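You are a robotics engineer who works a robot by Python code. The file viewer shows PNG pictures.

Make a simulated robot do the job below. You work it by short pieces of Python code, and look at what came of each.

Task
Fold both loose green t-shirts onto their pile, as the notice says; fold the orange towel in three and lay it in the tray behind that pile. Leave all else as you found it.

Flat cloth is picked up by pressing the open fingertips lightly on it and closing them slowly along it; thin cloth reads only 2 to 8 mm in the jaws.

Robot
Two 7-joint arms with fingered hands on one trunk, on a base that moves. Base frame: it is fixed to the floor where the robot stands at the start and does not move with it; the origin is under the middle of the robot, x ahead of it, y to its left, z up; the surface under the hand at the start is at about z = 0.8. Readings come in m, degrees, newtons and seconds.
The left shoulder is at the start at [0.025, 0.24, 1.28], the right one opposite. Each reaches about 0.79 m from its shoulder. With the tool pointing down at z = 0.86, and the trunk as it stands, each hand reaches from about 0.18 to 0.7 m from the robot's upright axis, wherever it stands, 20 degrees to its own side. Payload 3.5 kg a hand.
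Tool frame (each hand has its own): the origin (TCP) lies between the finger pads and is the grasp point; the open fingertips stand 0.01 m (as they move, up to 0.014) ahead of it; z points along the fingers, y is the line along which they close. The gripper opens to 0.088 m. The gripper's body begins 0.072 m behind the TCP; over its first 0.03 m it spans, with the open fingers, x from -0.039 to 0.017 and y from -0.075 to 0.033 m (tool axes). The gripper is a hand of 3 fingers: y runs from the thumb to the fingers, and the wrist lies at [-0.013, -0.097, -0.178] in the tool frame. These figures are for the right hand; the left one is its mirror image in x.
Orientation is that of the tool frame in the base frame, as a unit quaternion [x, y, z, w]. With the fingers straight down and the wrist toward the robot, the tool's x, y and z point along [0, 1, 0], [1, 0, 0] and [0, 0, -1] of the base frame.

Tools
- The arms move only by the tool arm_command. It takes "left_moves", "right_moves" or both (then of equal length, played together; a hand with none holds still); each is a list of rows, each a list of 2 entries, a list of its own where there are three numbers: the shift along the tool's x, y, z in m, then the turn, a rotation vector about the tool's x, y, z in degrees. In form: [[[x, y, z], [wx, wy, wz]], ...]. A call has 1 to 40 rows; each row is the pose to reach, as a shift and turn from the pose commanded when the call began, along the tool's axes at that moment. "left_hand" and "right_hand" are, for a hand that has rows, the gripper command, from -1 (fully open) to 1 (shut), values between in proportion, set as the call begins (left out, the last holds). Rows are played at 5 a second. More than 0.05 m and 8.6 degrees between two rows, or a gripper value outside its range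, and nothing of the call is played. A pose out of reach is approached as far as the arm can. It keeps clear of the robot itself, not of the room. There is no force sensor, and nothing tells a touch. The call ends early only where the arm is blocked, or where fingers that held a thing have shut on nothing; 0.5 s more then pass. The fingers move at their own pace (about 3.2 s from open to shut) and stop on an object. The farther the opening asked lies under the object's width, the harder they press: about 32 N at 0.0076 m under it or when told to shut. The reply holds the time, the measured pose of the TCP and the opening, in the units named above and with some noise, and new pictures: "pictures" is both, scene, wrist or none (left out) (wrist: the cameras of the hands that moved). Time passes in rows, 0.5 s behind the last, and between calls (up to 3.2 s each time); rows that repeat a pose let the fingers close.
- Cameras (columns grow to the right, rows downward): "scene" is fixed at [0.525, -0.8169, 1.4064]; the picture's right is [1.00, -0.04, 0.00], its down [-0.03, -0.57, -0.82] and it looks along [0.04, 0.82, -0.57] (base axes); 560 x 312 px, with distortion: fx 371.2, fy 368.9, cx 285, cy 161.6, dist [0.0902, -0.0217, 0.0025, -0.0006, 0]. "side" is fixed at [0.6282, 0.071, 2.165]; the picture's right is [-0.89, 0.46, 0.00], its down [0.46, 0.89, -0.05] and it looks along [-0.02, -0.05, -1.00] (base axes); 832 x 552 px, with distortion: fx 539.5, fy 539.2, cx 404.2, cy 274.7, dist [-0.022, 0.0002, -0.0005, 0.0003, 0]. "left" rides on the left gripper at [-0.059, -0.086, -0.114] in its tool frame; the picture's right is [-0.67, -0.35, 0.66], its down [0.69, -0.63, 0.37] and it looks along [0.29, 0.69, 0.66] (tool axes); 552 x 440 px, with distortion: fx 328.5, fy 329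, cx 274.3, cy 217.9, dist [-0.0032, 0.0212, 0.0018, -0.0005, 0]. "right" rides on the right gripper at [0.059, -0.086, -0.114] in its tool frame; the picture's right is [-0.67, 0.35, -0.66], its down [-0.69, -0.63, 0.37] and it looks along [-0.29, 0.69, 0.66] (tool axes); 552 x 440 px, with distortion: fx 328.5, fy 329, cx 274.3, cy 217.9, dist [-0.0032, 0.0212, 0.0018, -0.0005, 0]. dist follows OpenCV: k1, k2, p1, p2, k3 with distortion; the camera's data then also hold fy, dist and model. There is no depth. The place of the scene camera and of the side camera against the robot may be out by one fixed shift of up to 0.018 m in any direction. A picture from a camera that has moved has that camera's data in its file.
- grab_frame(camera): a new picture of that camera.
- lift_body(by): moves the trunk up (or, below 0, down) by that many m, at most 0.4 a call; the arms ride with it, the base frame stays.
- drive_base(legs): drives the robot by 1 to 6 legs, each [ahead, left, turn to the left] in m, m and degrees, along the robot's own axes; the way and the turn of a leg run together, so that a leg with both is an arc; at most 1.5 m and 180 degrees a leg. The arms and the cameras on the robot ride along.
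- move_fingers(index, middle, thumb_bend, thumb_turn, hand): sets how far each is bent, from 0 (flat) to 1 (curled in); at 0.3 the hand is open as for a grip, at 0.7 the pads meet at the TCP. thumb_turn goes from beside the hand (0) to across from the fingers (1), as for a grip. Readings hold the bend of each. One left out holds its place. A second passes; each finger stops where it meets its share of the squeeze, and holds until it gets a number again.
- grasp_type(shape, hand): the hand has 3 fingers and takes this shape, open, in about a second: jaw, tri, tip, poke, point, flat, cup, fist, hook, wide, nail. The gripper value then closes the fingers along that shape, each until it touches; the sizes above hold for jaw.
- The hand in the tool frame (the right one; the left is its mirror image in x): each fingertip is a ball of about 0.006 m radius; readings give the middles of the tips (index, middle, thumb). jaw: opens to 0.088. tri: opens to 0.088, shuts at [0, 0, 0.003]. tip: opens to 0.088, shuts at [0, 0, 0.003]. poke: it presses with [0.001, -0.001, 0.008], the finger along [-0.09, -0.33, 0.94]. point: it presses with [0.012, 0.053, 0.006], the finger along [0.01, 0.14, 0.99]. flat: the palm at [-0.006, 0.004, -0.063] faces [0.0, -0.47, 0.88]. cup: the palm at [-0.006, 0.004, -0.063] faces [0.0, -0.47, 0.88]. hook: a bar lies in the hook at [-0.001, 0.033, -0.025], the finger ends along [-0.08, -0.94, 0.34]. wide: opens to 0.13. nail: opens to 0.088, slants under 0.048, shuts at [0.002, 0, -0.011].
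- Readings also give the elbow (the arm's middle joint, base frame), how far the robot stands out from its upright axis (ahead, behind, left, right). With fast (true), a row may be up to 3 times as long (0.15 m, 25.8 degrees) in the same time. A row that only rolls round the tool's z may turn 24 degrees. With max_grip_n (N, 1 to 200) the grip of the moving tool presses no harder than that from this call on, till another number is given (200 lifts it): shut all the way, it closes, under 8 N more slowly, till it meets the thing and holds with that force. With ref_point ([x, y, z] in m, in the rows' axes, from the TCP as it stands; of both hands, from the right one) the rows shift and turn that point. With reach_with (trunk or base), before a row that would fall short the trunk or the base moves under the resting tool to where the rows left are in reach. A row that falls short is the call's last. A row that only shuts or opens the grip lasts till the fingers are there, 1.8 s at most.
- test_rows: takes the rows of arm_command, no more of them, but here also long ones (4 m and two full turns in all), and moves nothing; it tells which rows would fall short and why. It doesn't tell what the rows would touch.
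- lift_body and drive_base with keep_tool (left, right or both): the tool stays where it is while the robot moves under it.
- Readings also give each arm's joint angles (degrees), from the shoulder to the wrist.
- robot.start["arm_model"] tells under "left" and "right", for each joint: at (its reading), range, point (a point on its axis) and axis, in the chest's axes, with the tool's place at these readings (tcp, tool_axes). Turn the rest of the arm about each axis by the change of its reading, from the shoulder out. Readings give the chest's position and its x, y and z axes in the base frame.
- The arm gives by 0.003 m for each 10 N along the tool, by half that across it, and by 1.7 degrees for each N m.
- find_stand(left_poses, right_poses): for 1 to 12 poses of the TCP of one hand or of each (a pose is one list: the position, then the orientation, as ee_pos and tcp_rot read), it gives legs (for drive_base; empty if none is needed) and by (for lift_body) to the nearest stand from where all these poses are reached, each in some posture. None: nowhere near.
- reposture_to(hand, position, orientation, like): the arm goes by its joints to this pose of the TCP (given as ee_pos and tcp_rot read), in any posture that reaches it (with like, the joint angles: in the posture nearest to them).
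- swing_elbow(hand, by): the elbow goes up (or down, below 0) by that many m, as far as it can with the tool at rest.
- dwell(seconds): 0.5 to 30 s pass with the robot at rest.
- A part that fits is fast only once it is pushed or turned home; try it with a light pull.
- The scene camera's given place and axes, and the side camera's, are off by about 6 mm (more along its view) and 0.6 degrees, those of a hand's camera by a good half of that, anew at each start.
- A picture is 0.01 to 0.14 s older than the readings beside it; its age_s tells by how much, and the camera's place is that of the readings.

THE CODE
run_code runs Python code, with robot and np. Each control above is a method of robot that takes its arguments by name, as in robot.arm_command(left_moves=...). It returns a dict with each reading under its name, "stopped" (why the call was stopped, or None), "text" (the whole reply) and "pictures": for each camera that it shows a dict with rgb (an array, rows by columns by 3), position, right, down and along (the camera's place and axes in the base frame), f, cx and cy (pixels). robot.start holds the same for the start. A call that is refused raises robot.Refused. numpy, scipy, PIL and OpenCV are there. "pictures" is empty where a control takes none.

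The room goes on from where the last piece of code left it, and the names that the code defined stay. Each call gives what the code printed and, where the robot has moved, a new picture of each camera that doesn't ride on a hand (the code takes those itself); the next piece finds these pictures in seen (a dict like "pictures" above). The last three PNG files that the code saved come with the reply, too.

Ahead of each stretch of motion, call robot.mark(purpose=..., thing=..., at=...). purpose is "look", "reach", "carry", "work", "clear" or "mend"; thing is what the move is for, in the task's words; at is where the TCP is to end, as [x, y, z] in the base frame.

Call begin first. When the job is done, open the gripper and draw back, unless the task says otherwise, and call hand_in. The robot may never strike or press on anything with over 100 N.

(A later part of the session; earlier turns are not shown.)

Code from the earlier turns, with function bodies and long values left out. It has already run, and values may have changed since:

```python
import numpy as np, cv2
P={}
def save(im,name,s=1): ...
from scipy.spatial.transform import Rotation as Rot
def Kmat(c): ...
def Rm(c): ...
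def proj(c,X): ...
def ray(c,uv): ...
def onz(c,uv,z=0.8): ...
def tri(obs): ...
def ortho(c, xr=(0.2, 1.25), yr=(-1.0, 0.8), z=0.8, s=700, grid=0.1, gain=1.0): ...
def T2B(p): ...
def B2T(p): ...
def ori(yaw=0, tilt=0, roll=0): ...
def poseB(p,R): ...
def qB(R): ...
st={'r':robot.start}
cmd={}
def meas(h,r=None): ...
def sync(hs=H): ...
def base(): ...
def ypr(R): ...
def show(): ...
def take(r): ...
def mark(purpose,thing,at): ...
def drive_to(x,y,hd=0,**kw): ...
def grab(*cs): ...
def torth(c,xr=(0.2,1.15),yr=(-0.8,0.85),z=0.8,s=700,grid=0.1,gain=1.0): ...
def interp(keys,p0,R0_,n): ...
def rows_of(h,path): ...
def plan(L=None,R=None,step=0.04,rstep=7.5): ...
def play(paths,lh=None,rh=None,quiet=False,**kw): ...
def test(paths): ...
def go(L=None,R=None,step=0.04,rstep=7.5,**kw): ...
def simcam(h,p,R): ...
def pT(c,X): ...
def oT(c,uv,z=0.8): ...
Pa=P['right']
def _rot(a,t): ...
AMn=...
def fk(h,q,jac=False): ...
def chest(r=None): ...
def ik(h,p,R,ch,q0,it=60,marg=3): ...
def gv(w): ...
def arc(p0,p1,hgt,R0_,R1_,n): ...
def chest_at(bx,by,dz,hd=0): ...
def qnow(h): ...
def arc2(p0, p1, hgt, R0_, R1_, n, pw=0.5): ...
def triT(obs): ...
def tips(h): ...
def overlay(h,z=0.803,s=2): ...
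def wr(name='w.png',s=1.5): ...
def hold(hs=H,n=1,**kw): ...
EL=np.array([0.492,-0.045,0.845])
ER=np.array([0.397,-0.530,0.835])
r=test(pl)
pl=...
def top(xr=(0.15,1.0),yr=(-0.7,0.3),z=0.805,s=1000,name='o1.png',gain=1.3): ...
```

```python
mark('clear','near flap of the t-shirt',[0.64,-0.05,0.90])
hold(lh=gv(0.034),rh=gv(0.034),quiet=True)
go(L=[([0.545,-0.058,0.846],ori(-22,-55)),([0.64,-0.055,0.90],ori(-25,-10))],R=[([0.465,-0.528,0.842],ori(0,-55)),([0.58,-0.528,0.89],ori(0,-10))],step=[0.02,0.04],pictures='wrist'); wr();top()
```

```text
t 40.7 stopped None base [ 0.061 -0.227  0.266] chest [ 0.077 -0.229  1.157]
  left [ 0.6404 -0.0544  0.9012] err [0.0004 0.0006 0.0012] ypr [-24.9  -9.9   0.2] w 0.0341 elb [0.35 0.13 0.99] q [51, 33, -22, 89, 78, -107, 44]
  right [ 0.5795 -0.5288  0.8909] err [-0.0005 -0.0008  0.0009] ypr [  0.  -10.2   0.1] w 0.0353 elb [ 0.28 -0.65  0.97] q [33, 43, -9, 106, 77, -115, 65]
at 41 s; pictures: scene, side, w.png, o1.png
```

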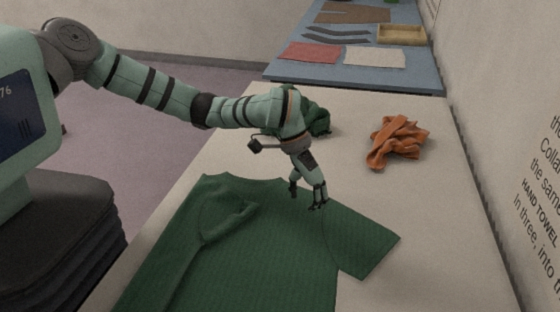

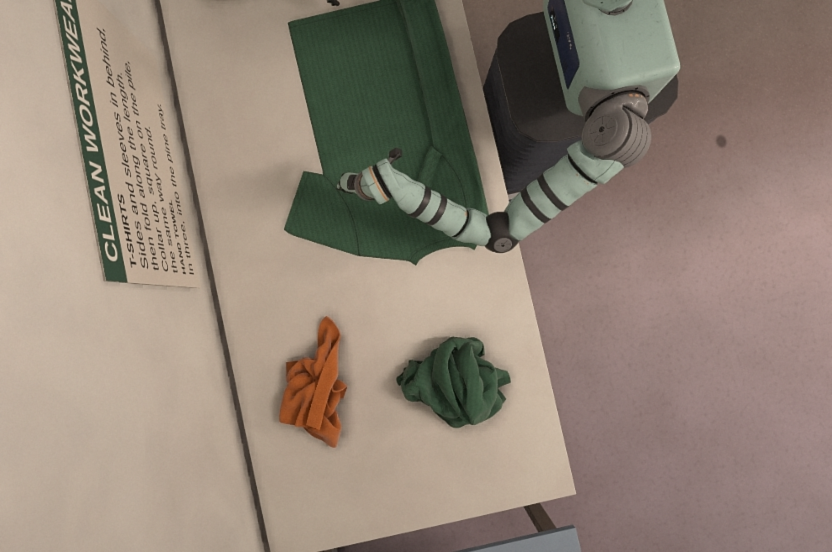

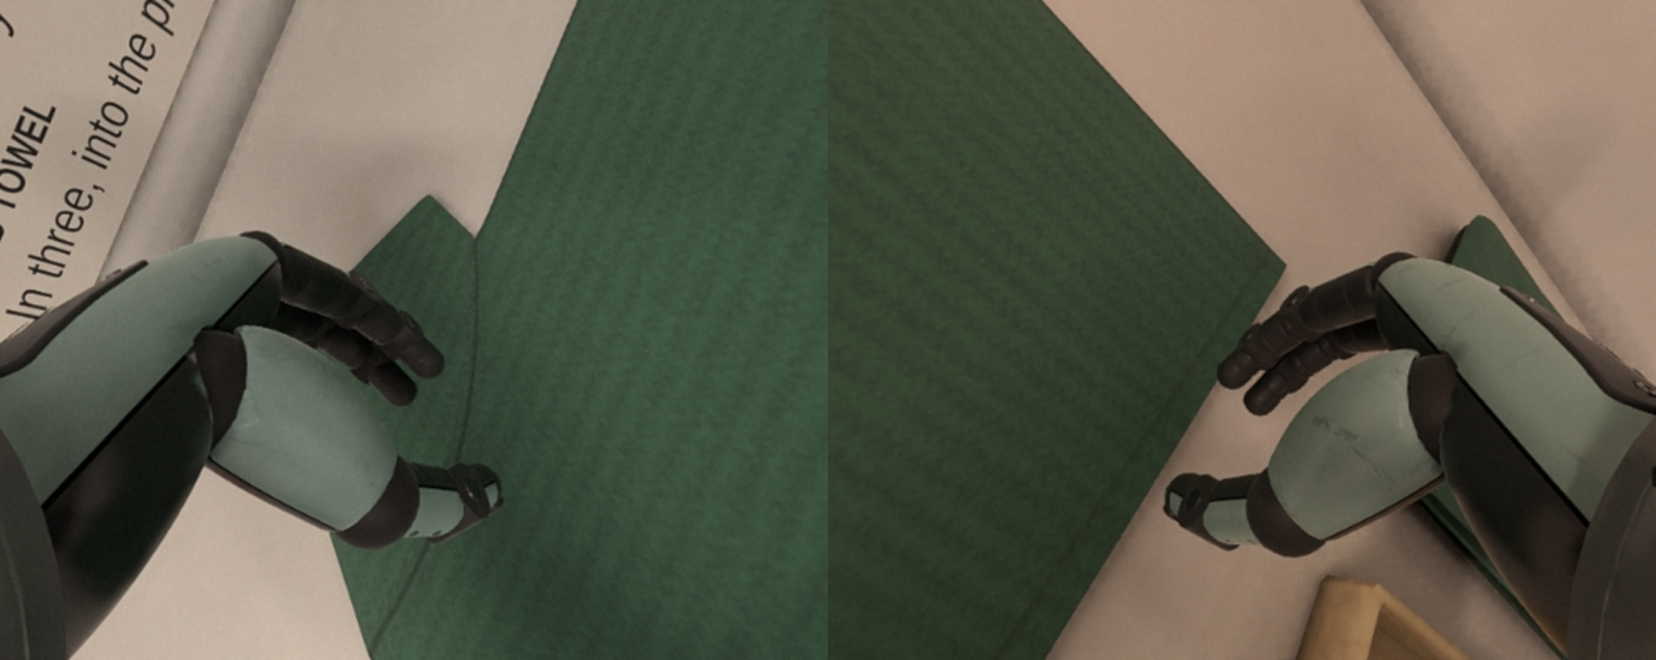

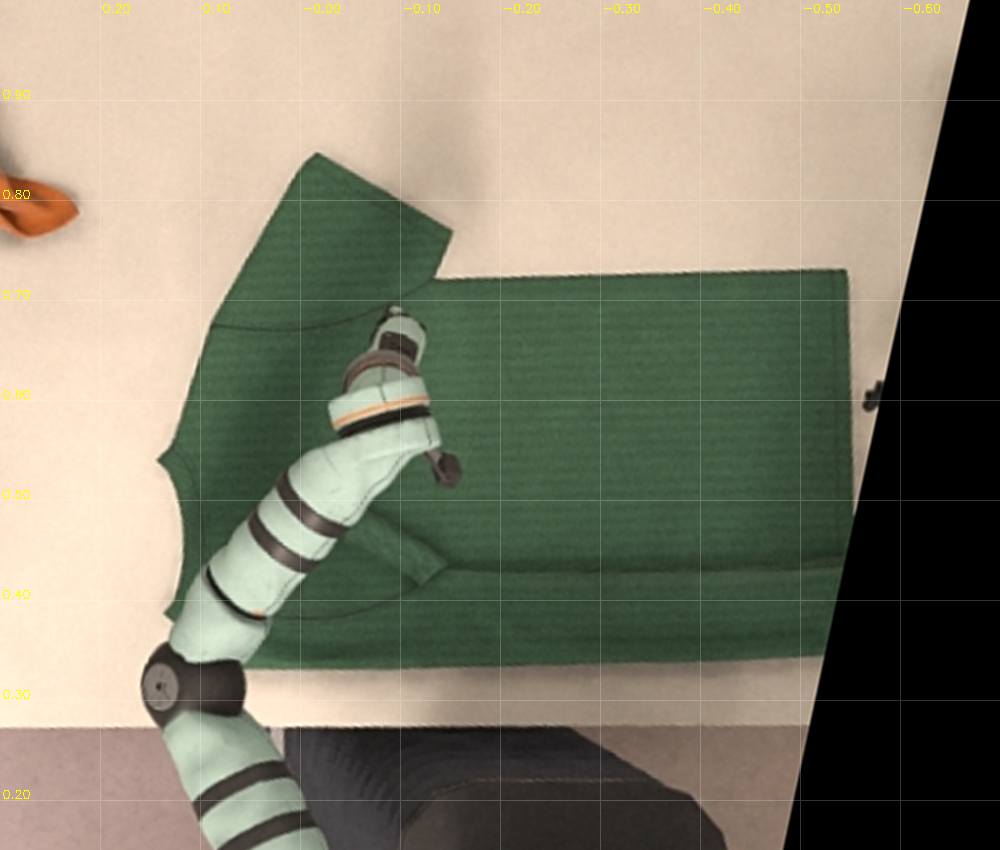

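```python
grab('scene')
save(P['scene']['rgb'][130:312,0:330],'s.png',4)
cp,cR=chest()
for dx in(0,0.02,0.04):
    ch=(cp+[dx,0,0],cR)
    print(dx,[(p,tl,round(e*1000,1),int(q[3])) for p in([0.822,-0.046,0.809],[0.81,-0.065,0.809]) for tl in(0,5) for q,e,el in [ik('left',p,ori(-30,tl),ch,qnow('left'),marg=1)]])
    print('  R',[(round(e*1000,1),int(q[3])) for q,e,el in [ik('right',[0.724,-0.528,0.809],ori(0,0),ch,qnow('right'),marg=1)]])
    print('  end',[(tl,round(e*1000,1),int(q[3]),el.round(2)) for tl in(0,30,50) for q,e,el in [ik('left',[0.425,-0.05,0.84],ori(28,tl),ch,qnow('left'),marg=1)]])
print(oT(P['left'],[(286.5,130),(317,158)],0.803),oT(P['right'],(305,176.5),0.803))
# skirt top front edge
print(triT([(P['side'],(497,38)),(P['scene'],(122,235))]))
for z in (0.72,0.76,0.8): print(z,oT(P['side'],[(499,60),(510,115)],z),oT(P['scene'],[(110,190),(113,215)],z))
```

```text
0 [([0.822, -0.046, 0.809], 0, np.float64(46.7), 3), ([0.822, -0.046, 0.809], 5, np.float64(40.8), 3), ([0.81, -0.065, 0.809], 0, np.float64(35.1), 3), ([0.81, -0.065, 0.809], 5, np.float64(27.9), 3)]
  R [(np.float64(0.1), 63)]
  end [(0, np.float64(0.1), 136, array([0.18, 0.12, 0.88])), (30, np.float64(0.1), 133, array([0.12, 0.12, 0.87])), (50, np.float64(0.2), 122, array([0.08, 0.1 , 0.87]))]
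0.02 [([0.822, -0.046, 0.809], 0, np.float64(26.7), 3), ([0.822, -0.046, 0.809], 5, np.float64(19.1), 4), ([0.81, -0.065, 0.809], 0, np.float64(15.2), 3), ([0.81, -0.065, 0.809], 5, np.float64(3.0), 10)]
  R [(np.float64(0.0), 70)]
  end [(0, np.float64(0.2), 140, array([0.19, 0.12, 0.88])), (30, np.float64(0.2), 135, array([0.13, 0.12, 0.87])), (50, np.float64(0.0), 123, array([0.09, 0.11, 0.87]))]
0.04 [([0.822, -0.046, 0.809], 0, np.float64(5.5), 5), ([0.822, -0.046, 0.809], 5, np.float64(0.1), 23), ([0.81, -0.065, 0.809], 0, np.float64(0.1), 26), ([0.81, -0.065, 0.809], 5, np.float64(0.0), 36)]
  R [(np.float64(0.0), 77)]
  end [(0, np.float64(0.3), 143, array([0.19, 0.11, 0.87])), (30, np.float64(0.0), 136, array([0.13, 0.12, 0.87])), (50, np.float64(0.0), 125, array([0.09, 0.11, 0.88]))]
[[ 0.7731 -0.1545  0.803 ]
 [ 0.7265 -0.1366  0.803 ]] [ 0.7328 -0.5512  0.803 ]
(array([ 0.3059, -0.2869,  0.9648]), [array([-20.1,  16.7]), array([-37.4,  -5.4])])
0.72 [[ 0.1922 -0.3653  0.72  ]
 [ 0.1972 -0.2083  0.72  ]] [[ 0.0426  0.0704  0.72  ]
 [ 0.113  -0.0224  0.72  ]]
0.76 [[ 0.2031 -0.3488  0.76  ]
 [ 0.208  -0.1962  0.76  ]] [[ 0.0821  0.0283  0.76  ]
 [ 0.1483 -0.0591  0.76  ]]
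0.8 [[ 0.2141 -0.3322  0.8   ]
 [ 0.2189 -0.184   0.8   ]] [[ 0.1215 -0.0138  0.8   ]
 [ 0.1837 -0.0958  0.8   ]]
at 41 s; pictures: s.png
```

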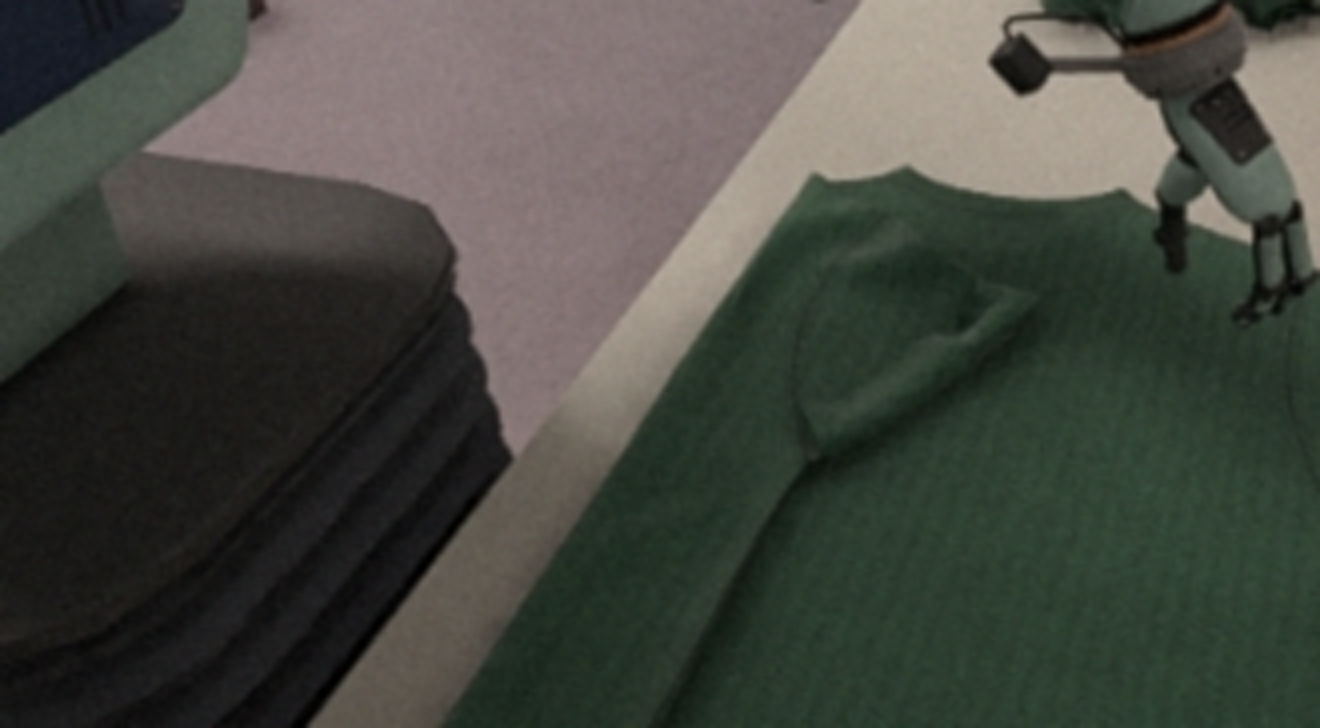

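```python
print(ori(-40,0,25)[:,2],ori(-40,0,-25)[:,2])
ch=chest()
for p in([0.815,-0.057,0.809],[0.803,-0.078,0.809]):
  for yw in(-30,-40,-50):
    print(p,yw,[(ro,round(float(e)*1000,1),int(q[3])) for ro in(15,25,35,45) for q,e,el in [ik('left',p,ori(yw,3,ro),ch,qnow('left'),marg=1)]])
```

```text
[ 0.2717  0.3237 -0.9063] [-0.2717 -0.3237 -0.9063]
[0.815, -0.057, 0.809] -30 [(15, 17.1, 4), (25, 2.3, 11), (35, 0.3, 20), (45, 0.1, 20)]
[0.815, -0.057, 0.809] -40 [(15, 21.9, 7), (25, 1.8, 11), (35, 0.1, 29), (45, 0.0, 34)]
[0.815, -0.057, 0.809] -50 [(15, 29.7, 17), (25, 5.7, 14), (35, 0.3, 30), (45, 0.1, 38)]
[0.803, -0.078, 0.809] -30 [(15, 1.5, 10), (25, 0.0, 27), (35, 0.3, 31), (45, 0.1, 30)]
[0.803, -0.078, 0.809] -40 [(15, 5.6, 6), (25, 0.1, 28), (35, 0.2, 37), (45, 0.3, 40)]
[0.803, -0.078, 0.809] -50 [(15, 17.0, 17), (25, 0.1, 24), (35, 0.0, 38), (45, 0.3, 44)]
at 41 s; pictures: none, as the robot has not moved
```

```python
GL=np.array([0.804,-0.074,0.809]);OL=ori(-37,2,29);GR=np.array([0.720,-0.529,0.809]);OR=ori(0)
mark('reach','t-shirt, far cuff and hem',GL)
pl=plan(L=[(GL+[-0.005,0,0.022],OL)],R=[(GR+[0,0,0.022],OR)])
p2={h:list(v) for h,v in pl.items()};p2['left']+=[(GL,OL)];p2['right']+=[(GR,OR)]
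r=test(p2)
def ovl(z=0.803): save(np.hstack([overlay('left',z)[250:,300:1104],overlay('right',z)[250:,0:804]]),'w.png')
if 'every row' in r['text']:
    play(pl,pictures='wrist'); ovl(); print(tips('left'),tips('right'))
```

```text
every row is in reach
left fingertips at the last pose, as now bent (base frame): [[0.769, -0.3, 0.806], [0.779, -0.292, 0.813], [0.743, -0.261, 0.808]]
right fingertips at the last pose, as now bent (base frame): [[0.581, -0.7, 0.806], [0.577, -0.714, 0.806], [0.534, -0.693, 0.807]]
t 42.2 stopped None base [ 0.061 -0.227  0.266] chest [ 0.078 -0.23   1.157]
  left [ 0.7994 -0.0739  0.8319] err [0.0004 0.0001 0.0009] ypr [-35.8   1.7  28.9] w 0.0338 elb [0.4  0.03 1.03] q [66, 19, -37, 43, 39, -51, 2]
  right [ 0.7196 -0.5297  0.831 ] err [-0.0004 -0.0007 -0.    ] ypr [ 0.1 -0.2 -0.1] w 0.0353 elb [ 0.34 -0.59  0.98] q [47, 33, -15, 69, 52, -77, 37]
[[ 0.8163 -0.0896  0.8278]
 [ 0.8235 -0.0796  0.8353]
 [ 0.7805 -0.0583  0.8298]] [[ 0.7427 -0.5245  0.8279]
 [ 0.7426 -0.5387  0.8285]
 [ 0.6958 -0.5296  0.8287]]
at 42 s; pictures: scene, side, w.png
```

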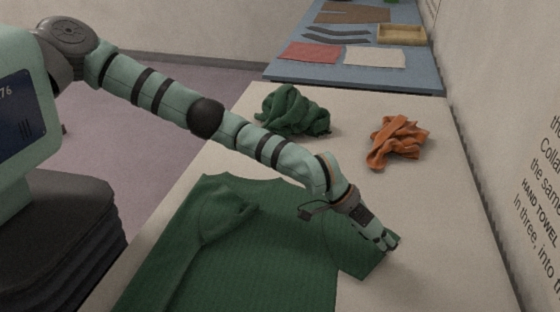

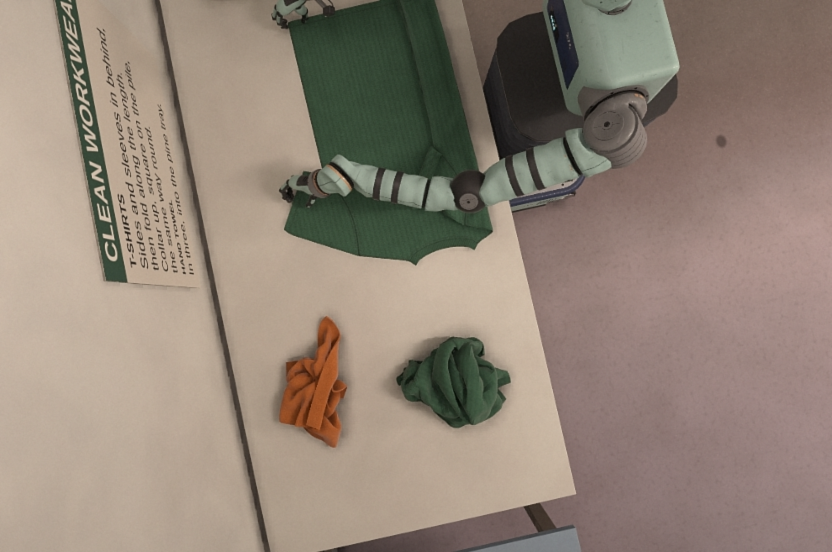

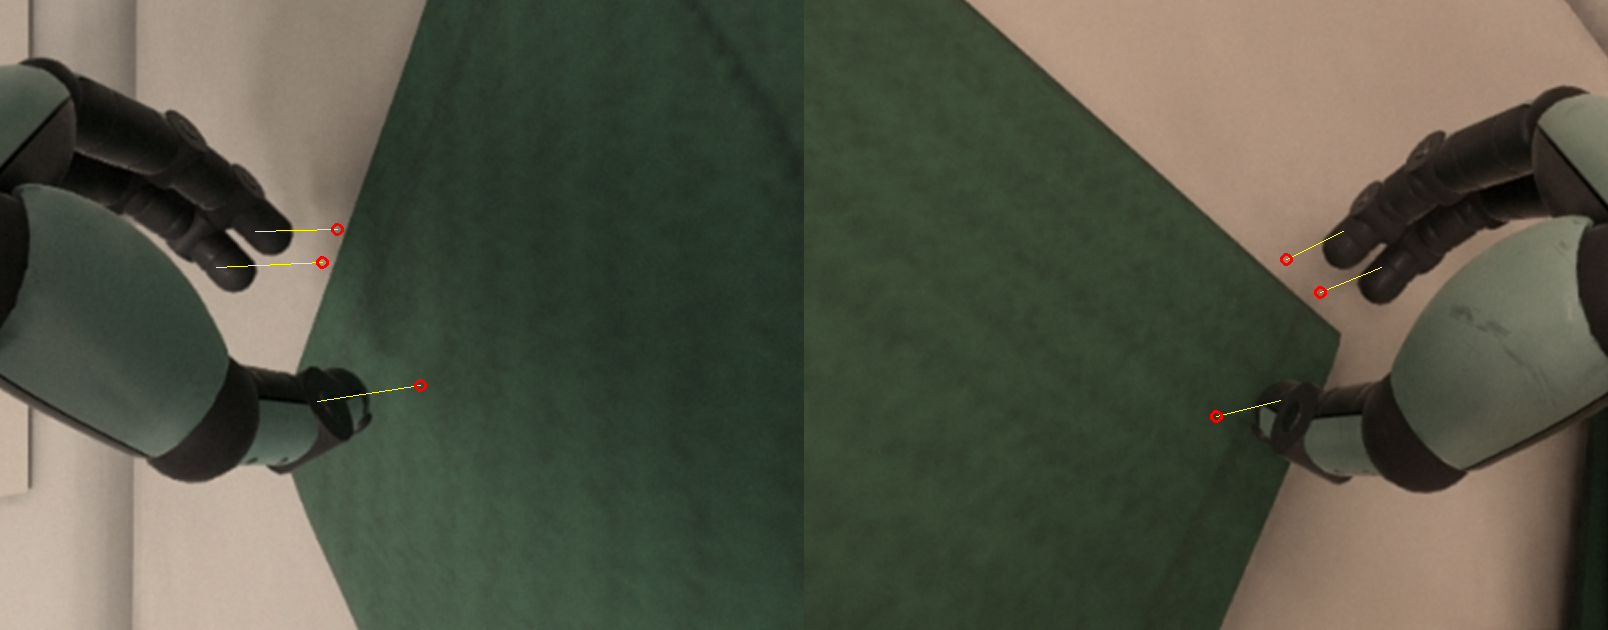

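```python
GL=np.array([0.804,-0.073,0.8085]);GR=np.array([0.720,-0.530,0.809])
go(L=[(GL+[0,0,0.007],OL),(GL,OL)],R=[(GR+[0,0,0.007],OR),(GR,OR)],step=[0.016,0.004])
mark('work','pinch the far cuff and hem corner of the t-shirt',GL)
hold(lh=1,rh=1,pictures='wrist'); wr(); top()
print(st['r']['left_fingertips'],st['r']['right_fingertips'])
```

```text
t 43.2 stopped None base [ 0.061 -0.227  0.266] chest [ 0.077 -0.23   1.157]
  left [ 0.8051 -0.0731  0.811 ] err [ 0.0011 -0.0001  0.0025] ypr [-35.6   1.9  29. ] w 0.0341 elb [0.41 0.01 1.03] q [68, 16, -38, 32, 39, -43, -3]
  right [ 0.7197 -0.5307  0.8107] err [-0.0003 -0.0007  0.0017] ypr [ 0.1 -0.1 -0.1] w 0.0353 elb [ 0.34 -0.59  0.97] q [46, 32, -16, 66, 50, -73, 35]
t 45.9 stopped None base [ 0.061 -0.227  0.266] chest [ 0.076 -0.23   1.157]
  left [ 0.8053 -0.0744  0.8131] err [ 0.0013 -0.0014  0.0046] ypr [-35.5   2.3  29.1] w 0.0 elb [0.41 0.01 1.03] q [68, 16, -38, 32, 39, -43, -3]
  right [ 0.7196 -0.5305  0.8116] err [-0.0004 -0.0005  0.0026] ypr [ 0.1 -0.1 -0.1] w 0.0 elb [ 0.34 -0.59  0.97] q [46, 32, -16, 66, 50, -73, 34]
[[-0.0065, 0.0039, 0.0039], [0.0091, -0.0053, 0.0006], [0.0008, 0.0025, 0.0018]] [[0.0052, 0.0013, 0.0033], [-0.0107, 0.0001, 0.0047], [0.0001, -0.0101, 0.0031]]
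at 47 s; pictures: scene, side, w.png, o1.png
```

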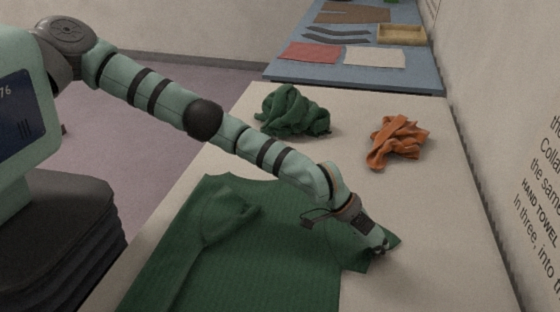

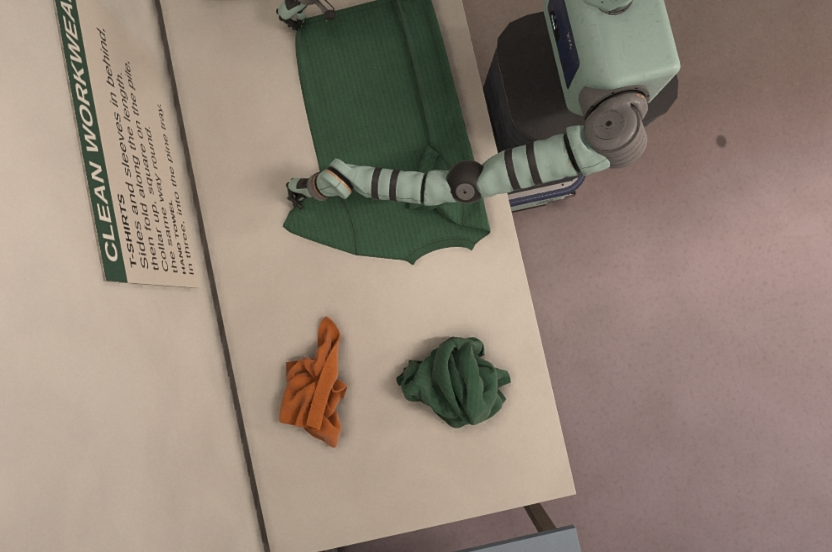

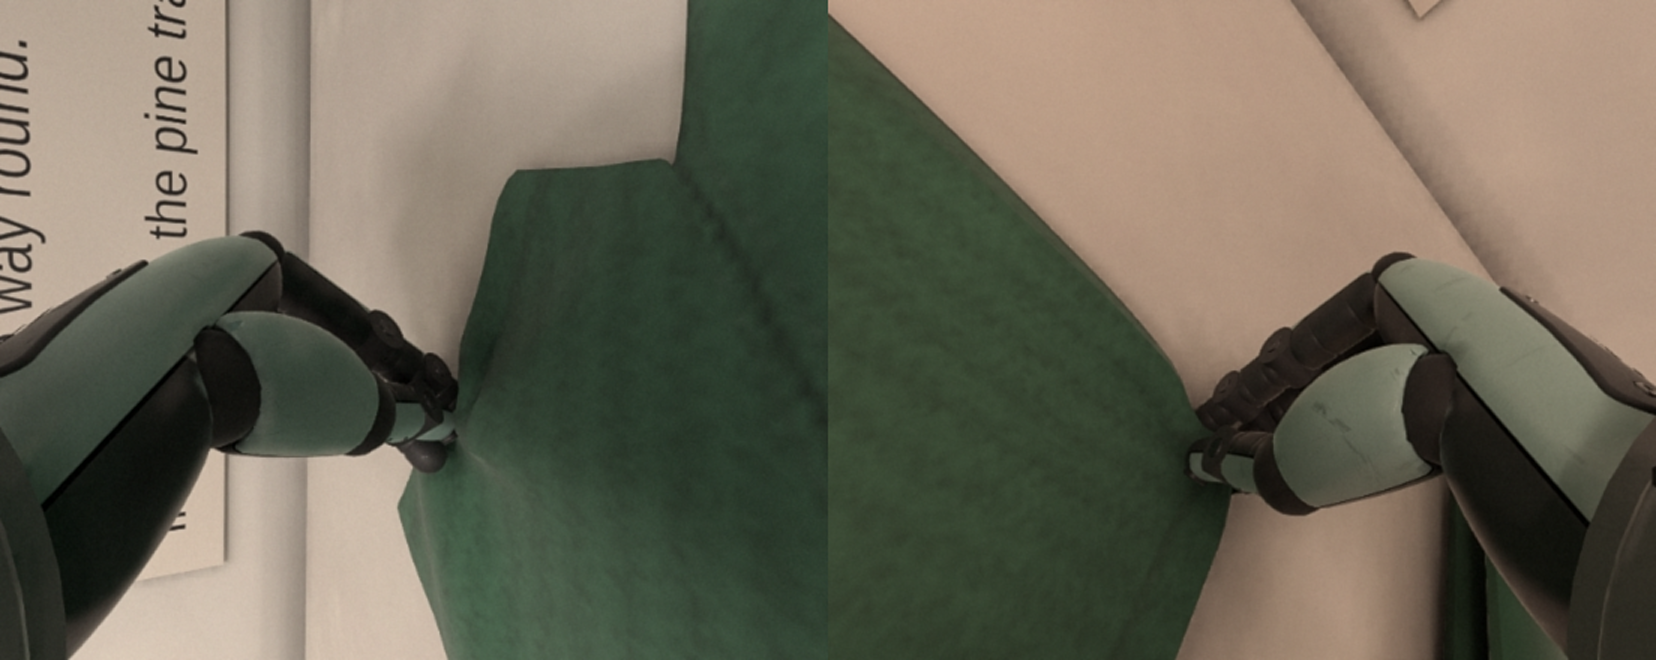

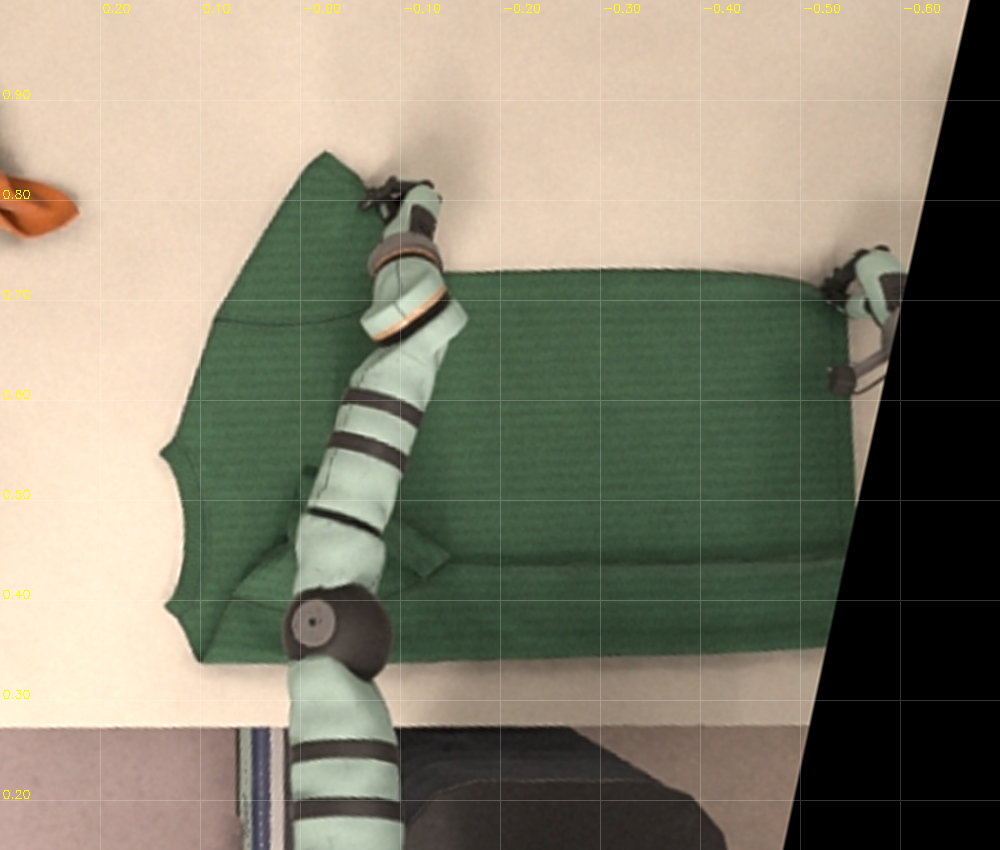

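```python
EL=np.array([0.439,-0.078,0.84]);ER=np.array([0.548,-0.532,0.83])
mark('work','fold far side and sleeve of the t-shirt in',EL)
pl={'left':arc2(cmd['left'][0],EL,0.115,cmd['left'][1],ori(22,45),18,0.6),'right':arc2(cmd['right'][0],ER,0.05,cmd['right'][1],ori(0,50),18,0.6)}
r=test(pl)
if 'every row' in r['text']:
    play({h:v[:3] for h,v in pl.items()},pictures='wrist'); wr()
```

```text
every row is in reach
left fingertips at the last pose, as now bent (base frame): [[0.402, -0.195, 0.837], [0.395, -0.183, 0.835], [0.41, -0.187, 0.852]]
right fingertips at the last pose, as now bent (base frame): [[0.394, -0.653, 0.828], [0.391, -0.667, 0.828], [0.387, -0.656, 0.821]]
t 49.1 stopped None base [ 0.061 -0.227  0.266] chest [ 0.078 -0.23   1.157]
  left [ 0.7574 -0.0742  0.8713] err [-0.0003 -0.0005  0.0013] ypr [-26.8   8.4  28.1] w 0.0 elb [0.37 0.07 0.99] q [55, 24, -32, 72, 32, -67, 21]
  right [ 0.6977 -0.5307  0.8365] err [-0.0005 -0.0004 -0.0002] ypr [-0.1  6.4  0.2] w 0.0 elb [ 0.3  -0.61  0.96] q [38, 35, -14, 82, 48, -74, 40]
at 49 s; pictures: scene, side, w.png
```

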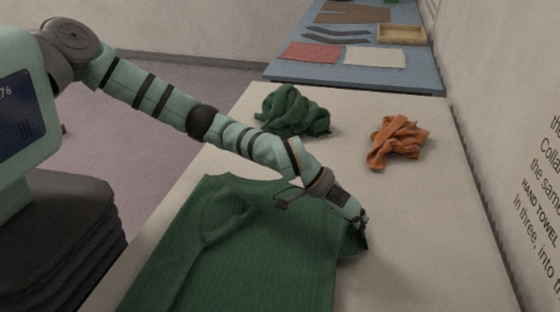

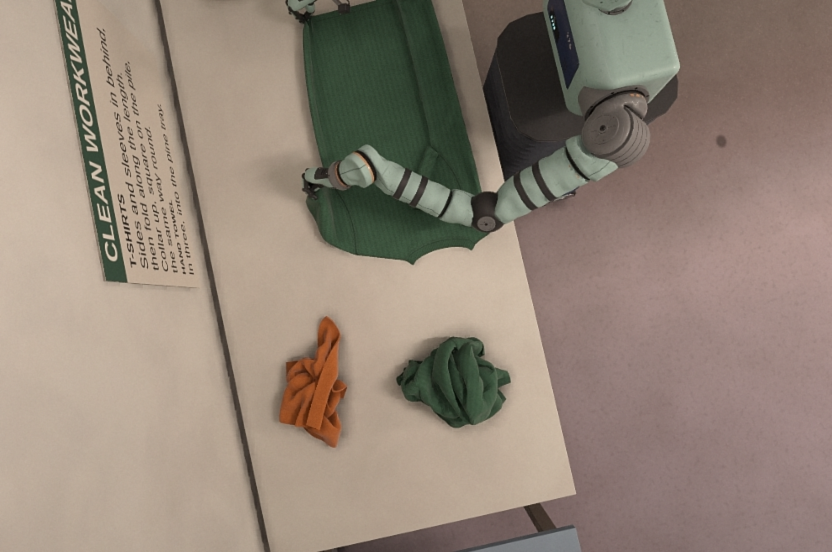

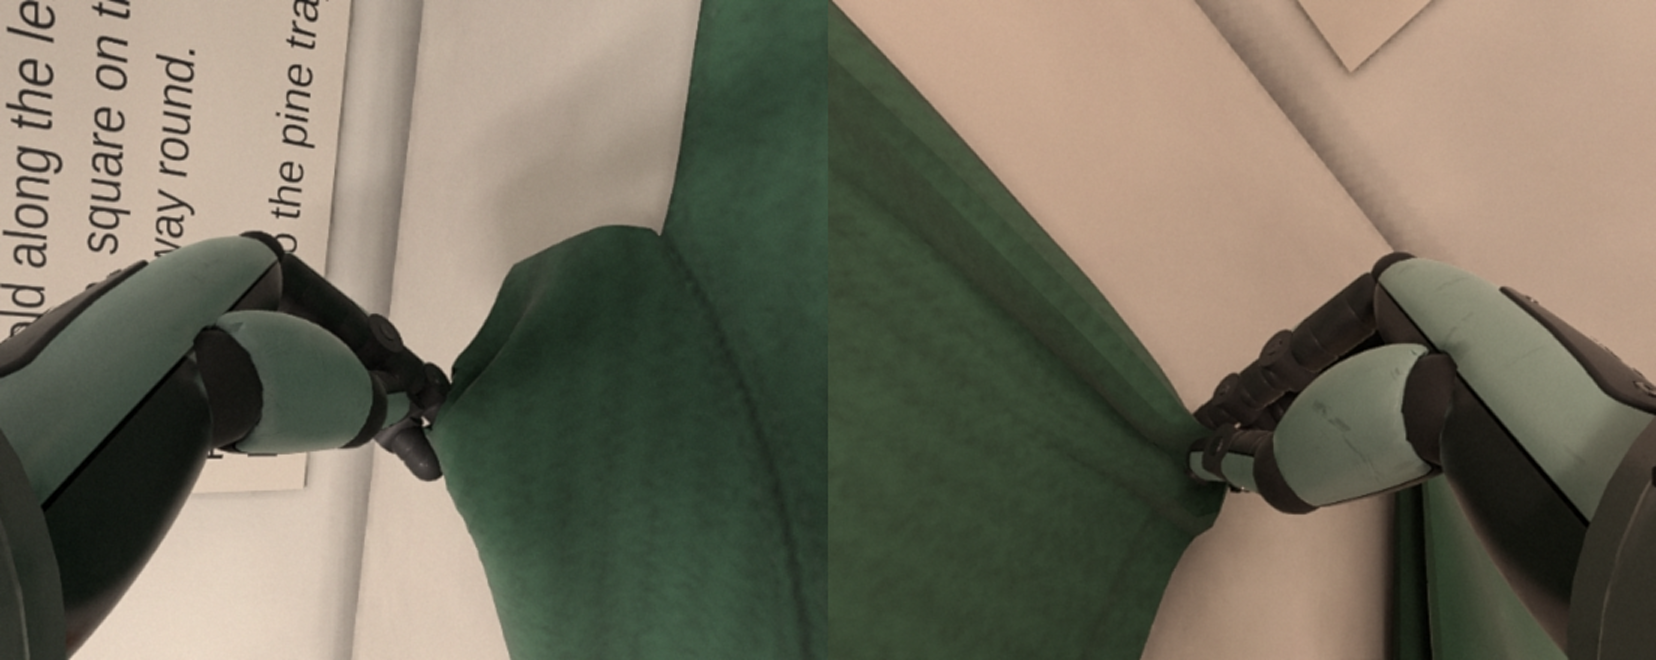

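```python
play({h:v[3:] for h,v in pl.items()},pictures='wrist'); wr(); top()
print(st['r']['left_fingertips'])
```

```text
t 55.7 stopped None base [ 0.061 -0.227  0.266] chest [ 0.074 -0.23   1.158]
  left [ 0.4388 -0.078   0.8402] err [-0.0002 -0.      0.0002] ypr [22.2 45.4  0.2] w 0.0 elb [0.07 0.08 0.86] q [-4, 18, -49, 124, -49, -90, 101]
  right [ 0.5483 -0.5326  0.8303] err [ 0.0003 -0.0006  0.0003] ypr [ 0.1 49.8  0.1] w 0.0 elb [ 0.06 -0.57  0.87] q [-8, 19, -1, 112, -13, -12, 37]
[[-0.0051, -0.0002, 0.003], [0.0088, -0.0088, -0.0011], [0.0012, 0.0119, -0.002]]
at 57 s; pictures: scene, side, w.png, o1.png
```

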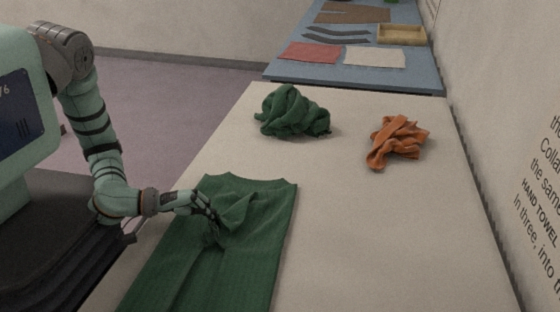

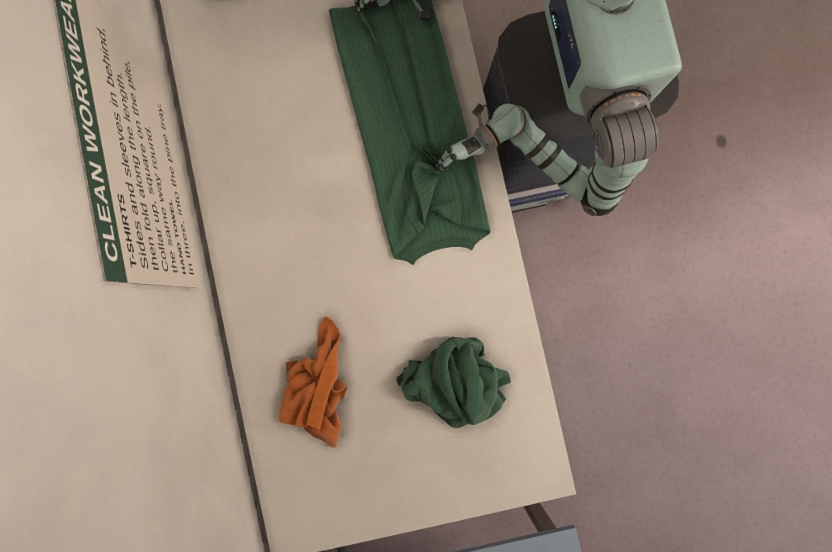

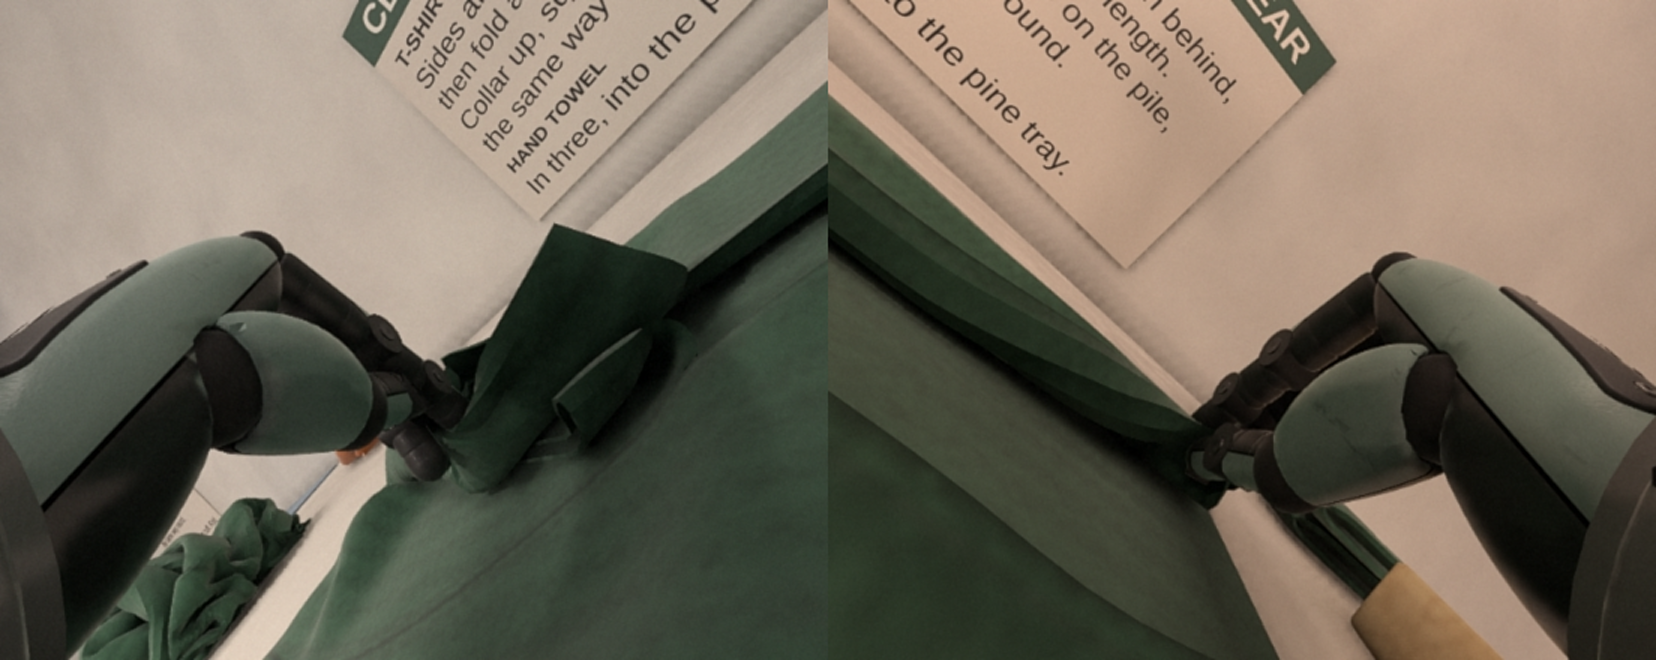

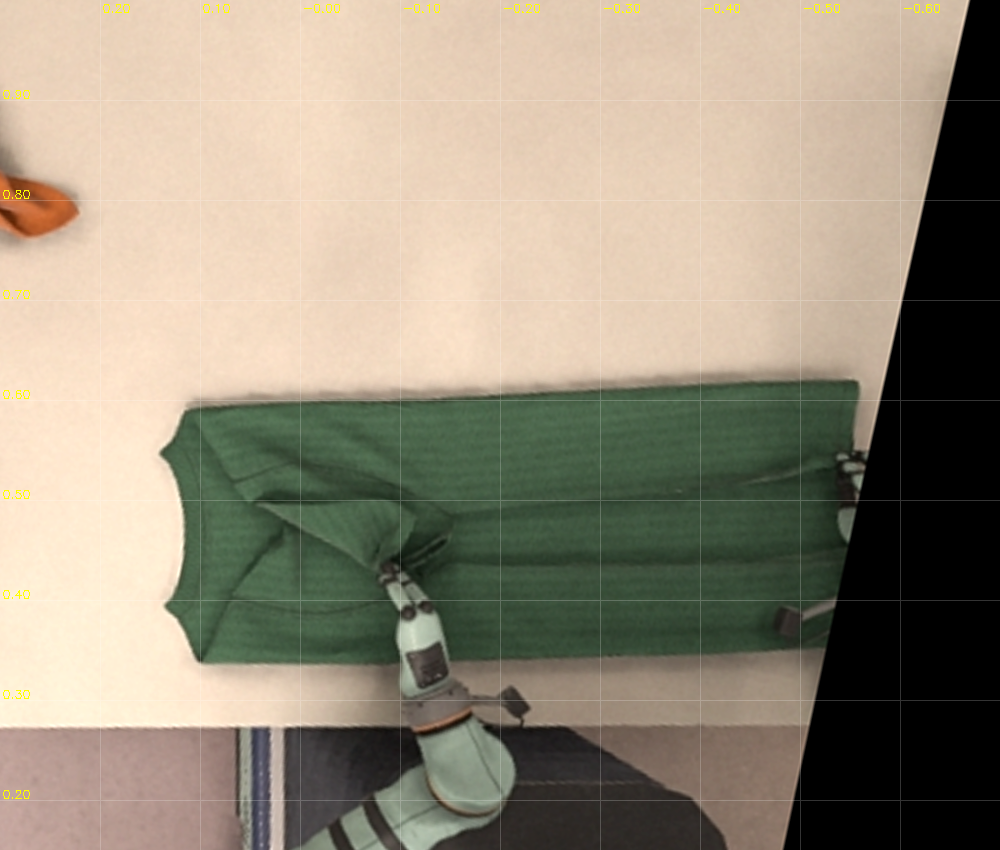

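```python
print('table end near corner',oT(Pa,(409.5,335)),'far corner',oT(Pa,(311,64)))
for z in(0.83,0.845,0.86): print(z,oT(Pa,[(146,9),(277,63),(313,168),(176,154),(291,94),(310.5,147)],z).round(3).tolist())
print('pile bottom',oT(Pa,[(168,152),(300,175)],0.803))
def feas(h,path,ch,q0=None):
    q=AMn[h]['at'] if q0 is None else q0; out=[]
    for p,R in path:
        q,e,el=ik(h,p,R,ch,q,marg=2); out.append((e,q.copy(),el))
    return out
def summ(o): return ' '.join(('%3d'%q[3] if e<1.5e-3 else 'x%02d'%min(99,e*1000)) for e,q,el in o)
for hd in(30,45,60):
  for bx in(0.0,0.06):
    for dz in(-0.05,-0.12):
        ch=chest_at(bx,0,dz,hd)
        ys=[0.42,0.34,0.26,0.18,0.1,0.02,-0.06]
        print(hd,bx,dz,'L',summ(feas('left',[([0.37,y,0.81],ori(90)) for y in ys],ch)),'| R',summ(feas('right',[([0.58,y,0.81],ori(90)) for y in ys],ch)),'| hi L',summ(feas('left',[([0.37,y,1.03],ori(90,25)) for y in ys[2:]],ch)),'| R',summ(feas('right',[([0.58,y,1.03],ori(90,25)) for y in ys[2:]],ch)))
```

```text
table end near corner [ 0.2804 -1.1969  0.8   ] far corner [ 1.0519 -1.1929  0.8   ]
0.83 [[0.929, -0.672, 0.83], [0.947, -0.982, 0.83], [0.676, -0.988, 0.83], [0.664, -0.669, 0.83], [0.866, -0.997, 0.83], [0.729, -1.004, 0.83]]
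0.845 [[0.909, -0.662, 0.845], [0.925, -0.96, 0.845], [0.666, -0.965, 0.845], [0.654, -0.659, 0.845], [0.848, -0.974, 0.845], [0.717, -0.981, 0.845]]
0.86 [[0.888, -0.652, 0.86], [0.904, -0.937, 0.86], [0.655, -0.942, 0.86], [0.644, -0.649, 0.86], [0.83, -0.951, 0.86], [0.704, -0.957, 0.86]]
pile bottom [[ 0.6826 -0.6731  0.803 ]
 [ 0.6715 -0.9727  0.803 ]]
30 0.0 -0.05 L  70  73  72  65 x12 x51 x92 | R x99 x86 x22  44  61  71  74 | hi L x09 x49 x88 x99 x99 | R  65  79  88  92  92
30 0.0 -0.12 L  86  89  87  81 x33 x78 x99 | R x77 x25 x19 x50 x74 x89 x95 | hi L x30 x71 x99 x99 x99 | R  76  88  96  99  98
30 0.06 -0.05 L  87  90  88  83 x04 x43 x83 | R x99 x35  43  66  80  88  91 | hi L x06 x43 x81 x99 x99 | R  83  95 103 107 107
30 0.06 -0.12 L 101 104 102  96 x27 x62 x99 | R x44 x10 x51 x84 x99 x99 x99 | hi L x29 x67 x99 x99 x99 | R  91 103 111 114 114
45 0.0 -0.05 L  44  51  51  45 x32 x73 x99 | R x65 x10 x28 x57 x77 x87 x89 | hi L x22 x61 x99 x99 x99 | R  86  96 102 104 101
45 0.0 -0.12 L  66  70  69 x05 x43 x74 x99 | R x18 x26 x61 x89 x99 x99 x99 | hi L x46 x86 x99 x57 x95 | R  94 103 108 109 106
45 0.06 -0.05 L  69  74  74  70 x17 x56 x96 | R x31  46  70  85  94  99 100 | hi L x17 x54 x90 x99 x99 | R 100 110 116 118 116
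45 0.06 -0.12 L  85  89  88 x05 x35 x76 x99 | R  37  68  86  99 108 112 112 | hi L x43 x80 x99 x99 x99 | R 108 117 123 124 121
60 0.0 -0.05 L x19 x11 x27 x56 x88 x99 x99 | R x05  55  73  84  91  93  92 | hi L x22 x67 x99 x99 x99 | R 101 108 111 110 105
60 0.0 -0.12 L  35  46  49 x34 x75 x99 x99 | R  51  74  88  98 104 105 103 | hi L x41 x77 x45 x76 x99 | R 107 114 116 114 108
60 0.06 -0.05 L  44  55  58 x04 x38 x75 x99 | R  46  71  87  97 104 106 105 | hi L x29 x65 x99 x99 x99 | R 114 121 125 124 119
60 0.06 -0.12 L  65  72  74 x12 x48 x84 x99 | R  68  87 101 111 117 118 116 | hi L x55 x92 x99 x99 x99 | R 120 127 130 128 122
at 57 s; pictures: none, as the robot has not moved
```

```python
rng=np.random.default_rng(0)
QN=np.array([30,28,-15,100,55,-110,55.])
def ik2(h,p,R,ch,q0,it=40,marg=2):
    cp,cR=ch; pt=cR.T@(np.asarray(p)-cp); Rt=cR.T@R; m=AMn[h]; q=np.array(q0,float)
    lo,hi=m['rg'][:,0]+marg,m['rg'][:,1]-marg; W=np.array([1,1,1,.2,.2,.2])[:,None]
    for k in range(it):
        pp,RR,pts,J=fk(h,q,True); J=J*W
        e=np.r_[pt-pp,0.2*Rot.from_matrix(Rt@RR.T).as_rotvec()]
        if np.linalg.norm(e)<3e-4 and k>6: break
        g=np.clip(lo+25-q,0,None)-np.clip(q-hi+25,0,None); g[3]=0; g=np.radians(0.4*g+0.02*(QN-q)*np.array([0,1,1,0,0,0,0]))*(k<it-12)
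        free=np.ones(7,bool)
        for _ in range(3):
            Jf=J*free; Ji=Jf.T@np.linalg.inv(Jf@Jf.T+1e-4*np.eye(6)); gf=g*free; dq=Ji@e+gf-Ji@(Jf@gf)
            b=((q<=lo+1e-6)&(dq<0))|((q>=hi-1e-6)&(dq>0))
            if not (b&free).any():break
            free&=~b
        dq=np.degrees(dq); dq*=min(1,15/(abs(dq).max()+1e-9)); q=np.clip(q+dq,lo,hi)
    return q,np.linalg.norm(e),cp+cR@pts[3]
def feas(h,path,ch,q0=None):
    q=QN.copy() if q0 is None else q0; out=[]
    for i,(p,R) in enumerate(path):
        if i==0 and q0 is None:
            pp,RR,_=fk(h,q); 
            for pi,Ri in interp([(p,R)],ch[0]+ch[1]@pp,ch[1]@RR,[4])[:-1]: q,e,el=ik2(h,pi,Ri,ch,q,it=16)
        q,e,el=ik2(h,p,R,ch,q); out.append((e,q.copy(),el))
    return out
import time;t0=time.time()
ys=[0.42,0.34,0.26,0.18,0.1,0.02,-0.06]
for hd in(25,45):
  for bx,dz in((0.06,-0.06),(0.06,-0.12)):
    ch=chest_at(bx,0,dz,hd)
    for yw in(0,45,70,90):
        print(hd,bx,dz,yw,'L',summ(feas('left',[([0.37,y,0.81],ori(yw)) for y in ys],ch)),'| R',summ(feas('right',[([0.58,y,0.81],ori(yw)) for y in ys[::-1]],ch)[::-1]))
print(time.time()-t0)
```

```text
25 0.06 -0.06 0 L 101 110 114 114 110 101  89 | R x99 x44  37  68  86  99 107
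25 0.06 -0.06 45 L 105 110 110 106  99  86  70 | R x74 x14  55  76  90  99 104
25 0.06 -0.06 70 L 101 104 103  98  88  74 x43 | R x99 x25  48  70  84  92  96
25 0.06 -0.06 90 L  94  97  95  89 x04 x41 x81 | R x99 x44  33  61  75  84  88
25 0.06 -0.12 0 L 113 121 126 125 120 111  99 | R x76 x13  59  82  99 111 119
25 0.06 -0.12 45 L 117 122 122 117 109  96 x12 | R x40  41  71  89 102 111 116
25 0.06 -0.12 70 L 113 115 114 108  98 x20 x61 | R x51  35  67  84  97 104 108
25 0.06 -0.12 90 L 106 108 106 100 x25 x59 x99 | R x69 x04  57  76  89  97 100
45 0.06 -0.06 0 L  81  91  97  99  97  90  79 | R x40  45  74  92 106 115 121
45 0.06 -0.06 45 L  86  92  94  93  86  76 x50 | R  10  63  83  98 108 114 116
45 0.06 -0.06 70 L  80  85  86  82  74 x24 x71 | R x03  59  80  94 103 108 109
45 0.06 -0.06 90 L  72  76  76  72 x19 x57 x97 | R x22  50  73  87  96 101 102
45 0.06 -0.12 0 L  94 104 109 110 107 100  89 | R x03  64  87 104 118 127 133
45 0.06 -0.12 45 L  98 104 106 103  96  85 x79 | R  51  78  96 110 120 125 127
45 0.06 -0.12 70 L  93  97  97  93  85 x38 x78 | R  49  75  93 106 114 119 119
45 0.06 -0.12 90 L  85  89  88 x05 x35 x76 x99 | R  37  68  86  99 108 112 112
0.9199399948120117
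at 57 s; pictures: none, as the robot has not moved
```

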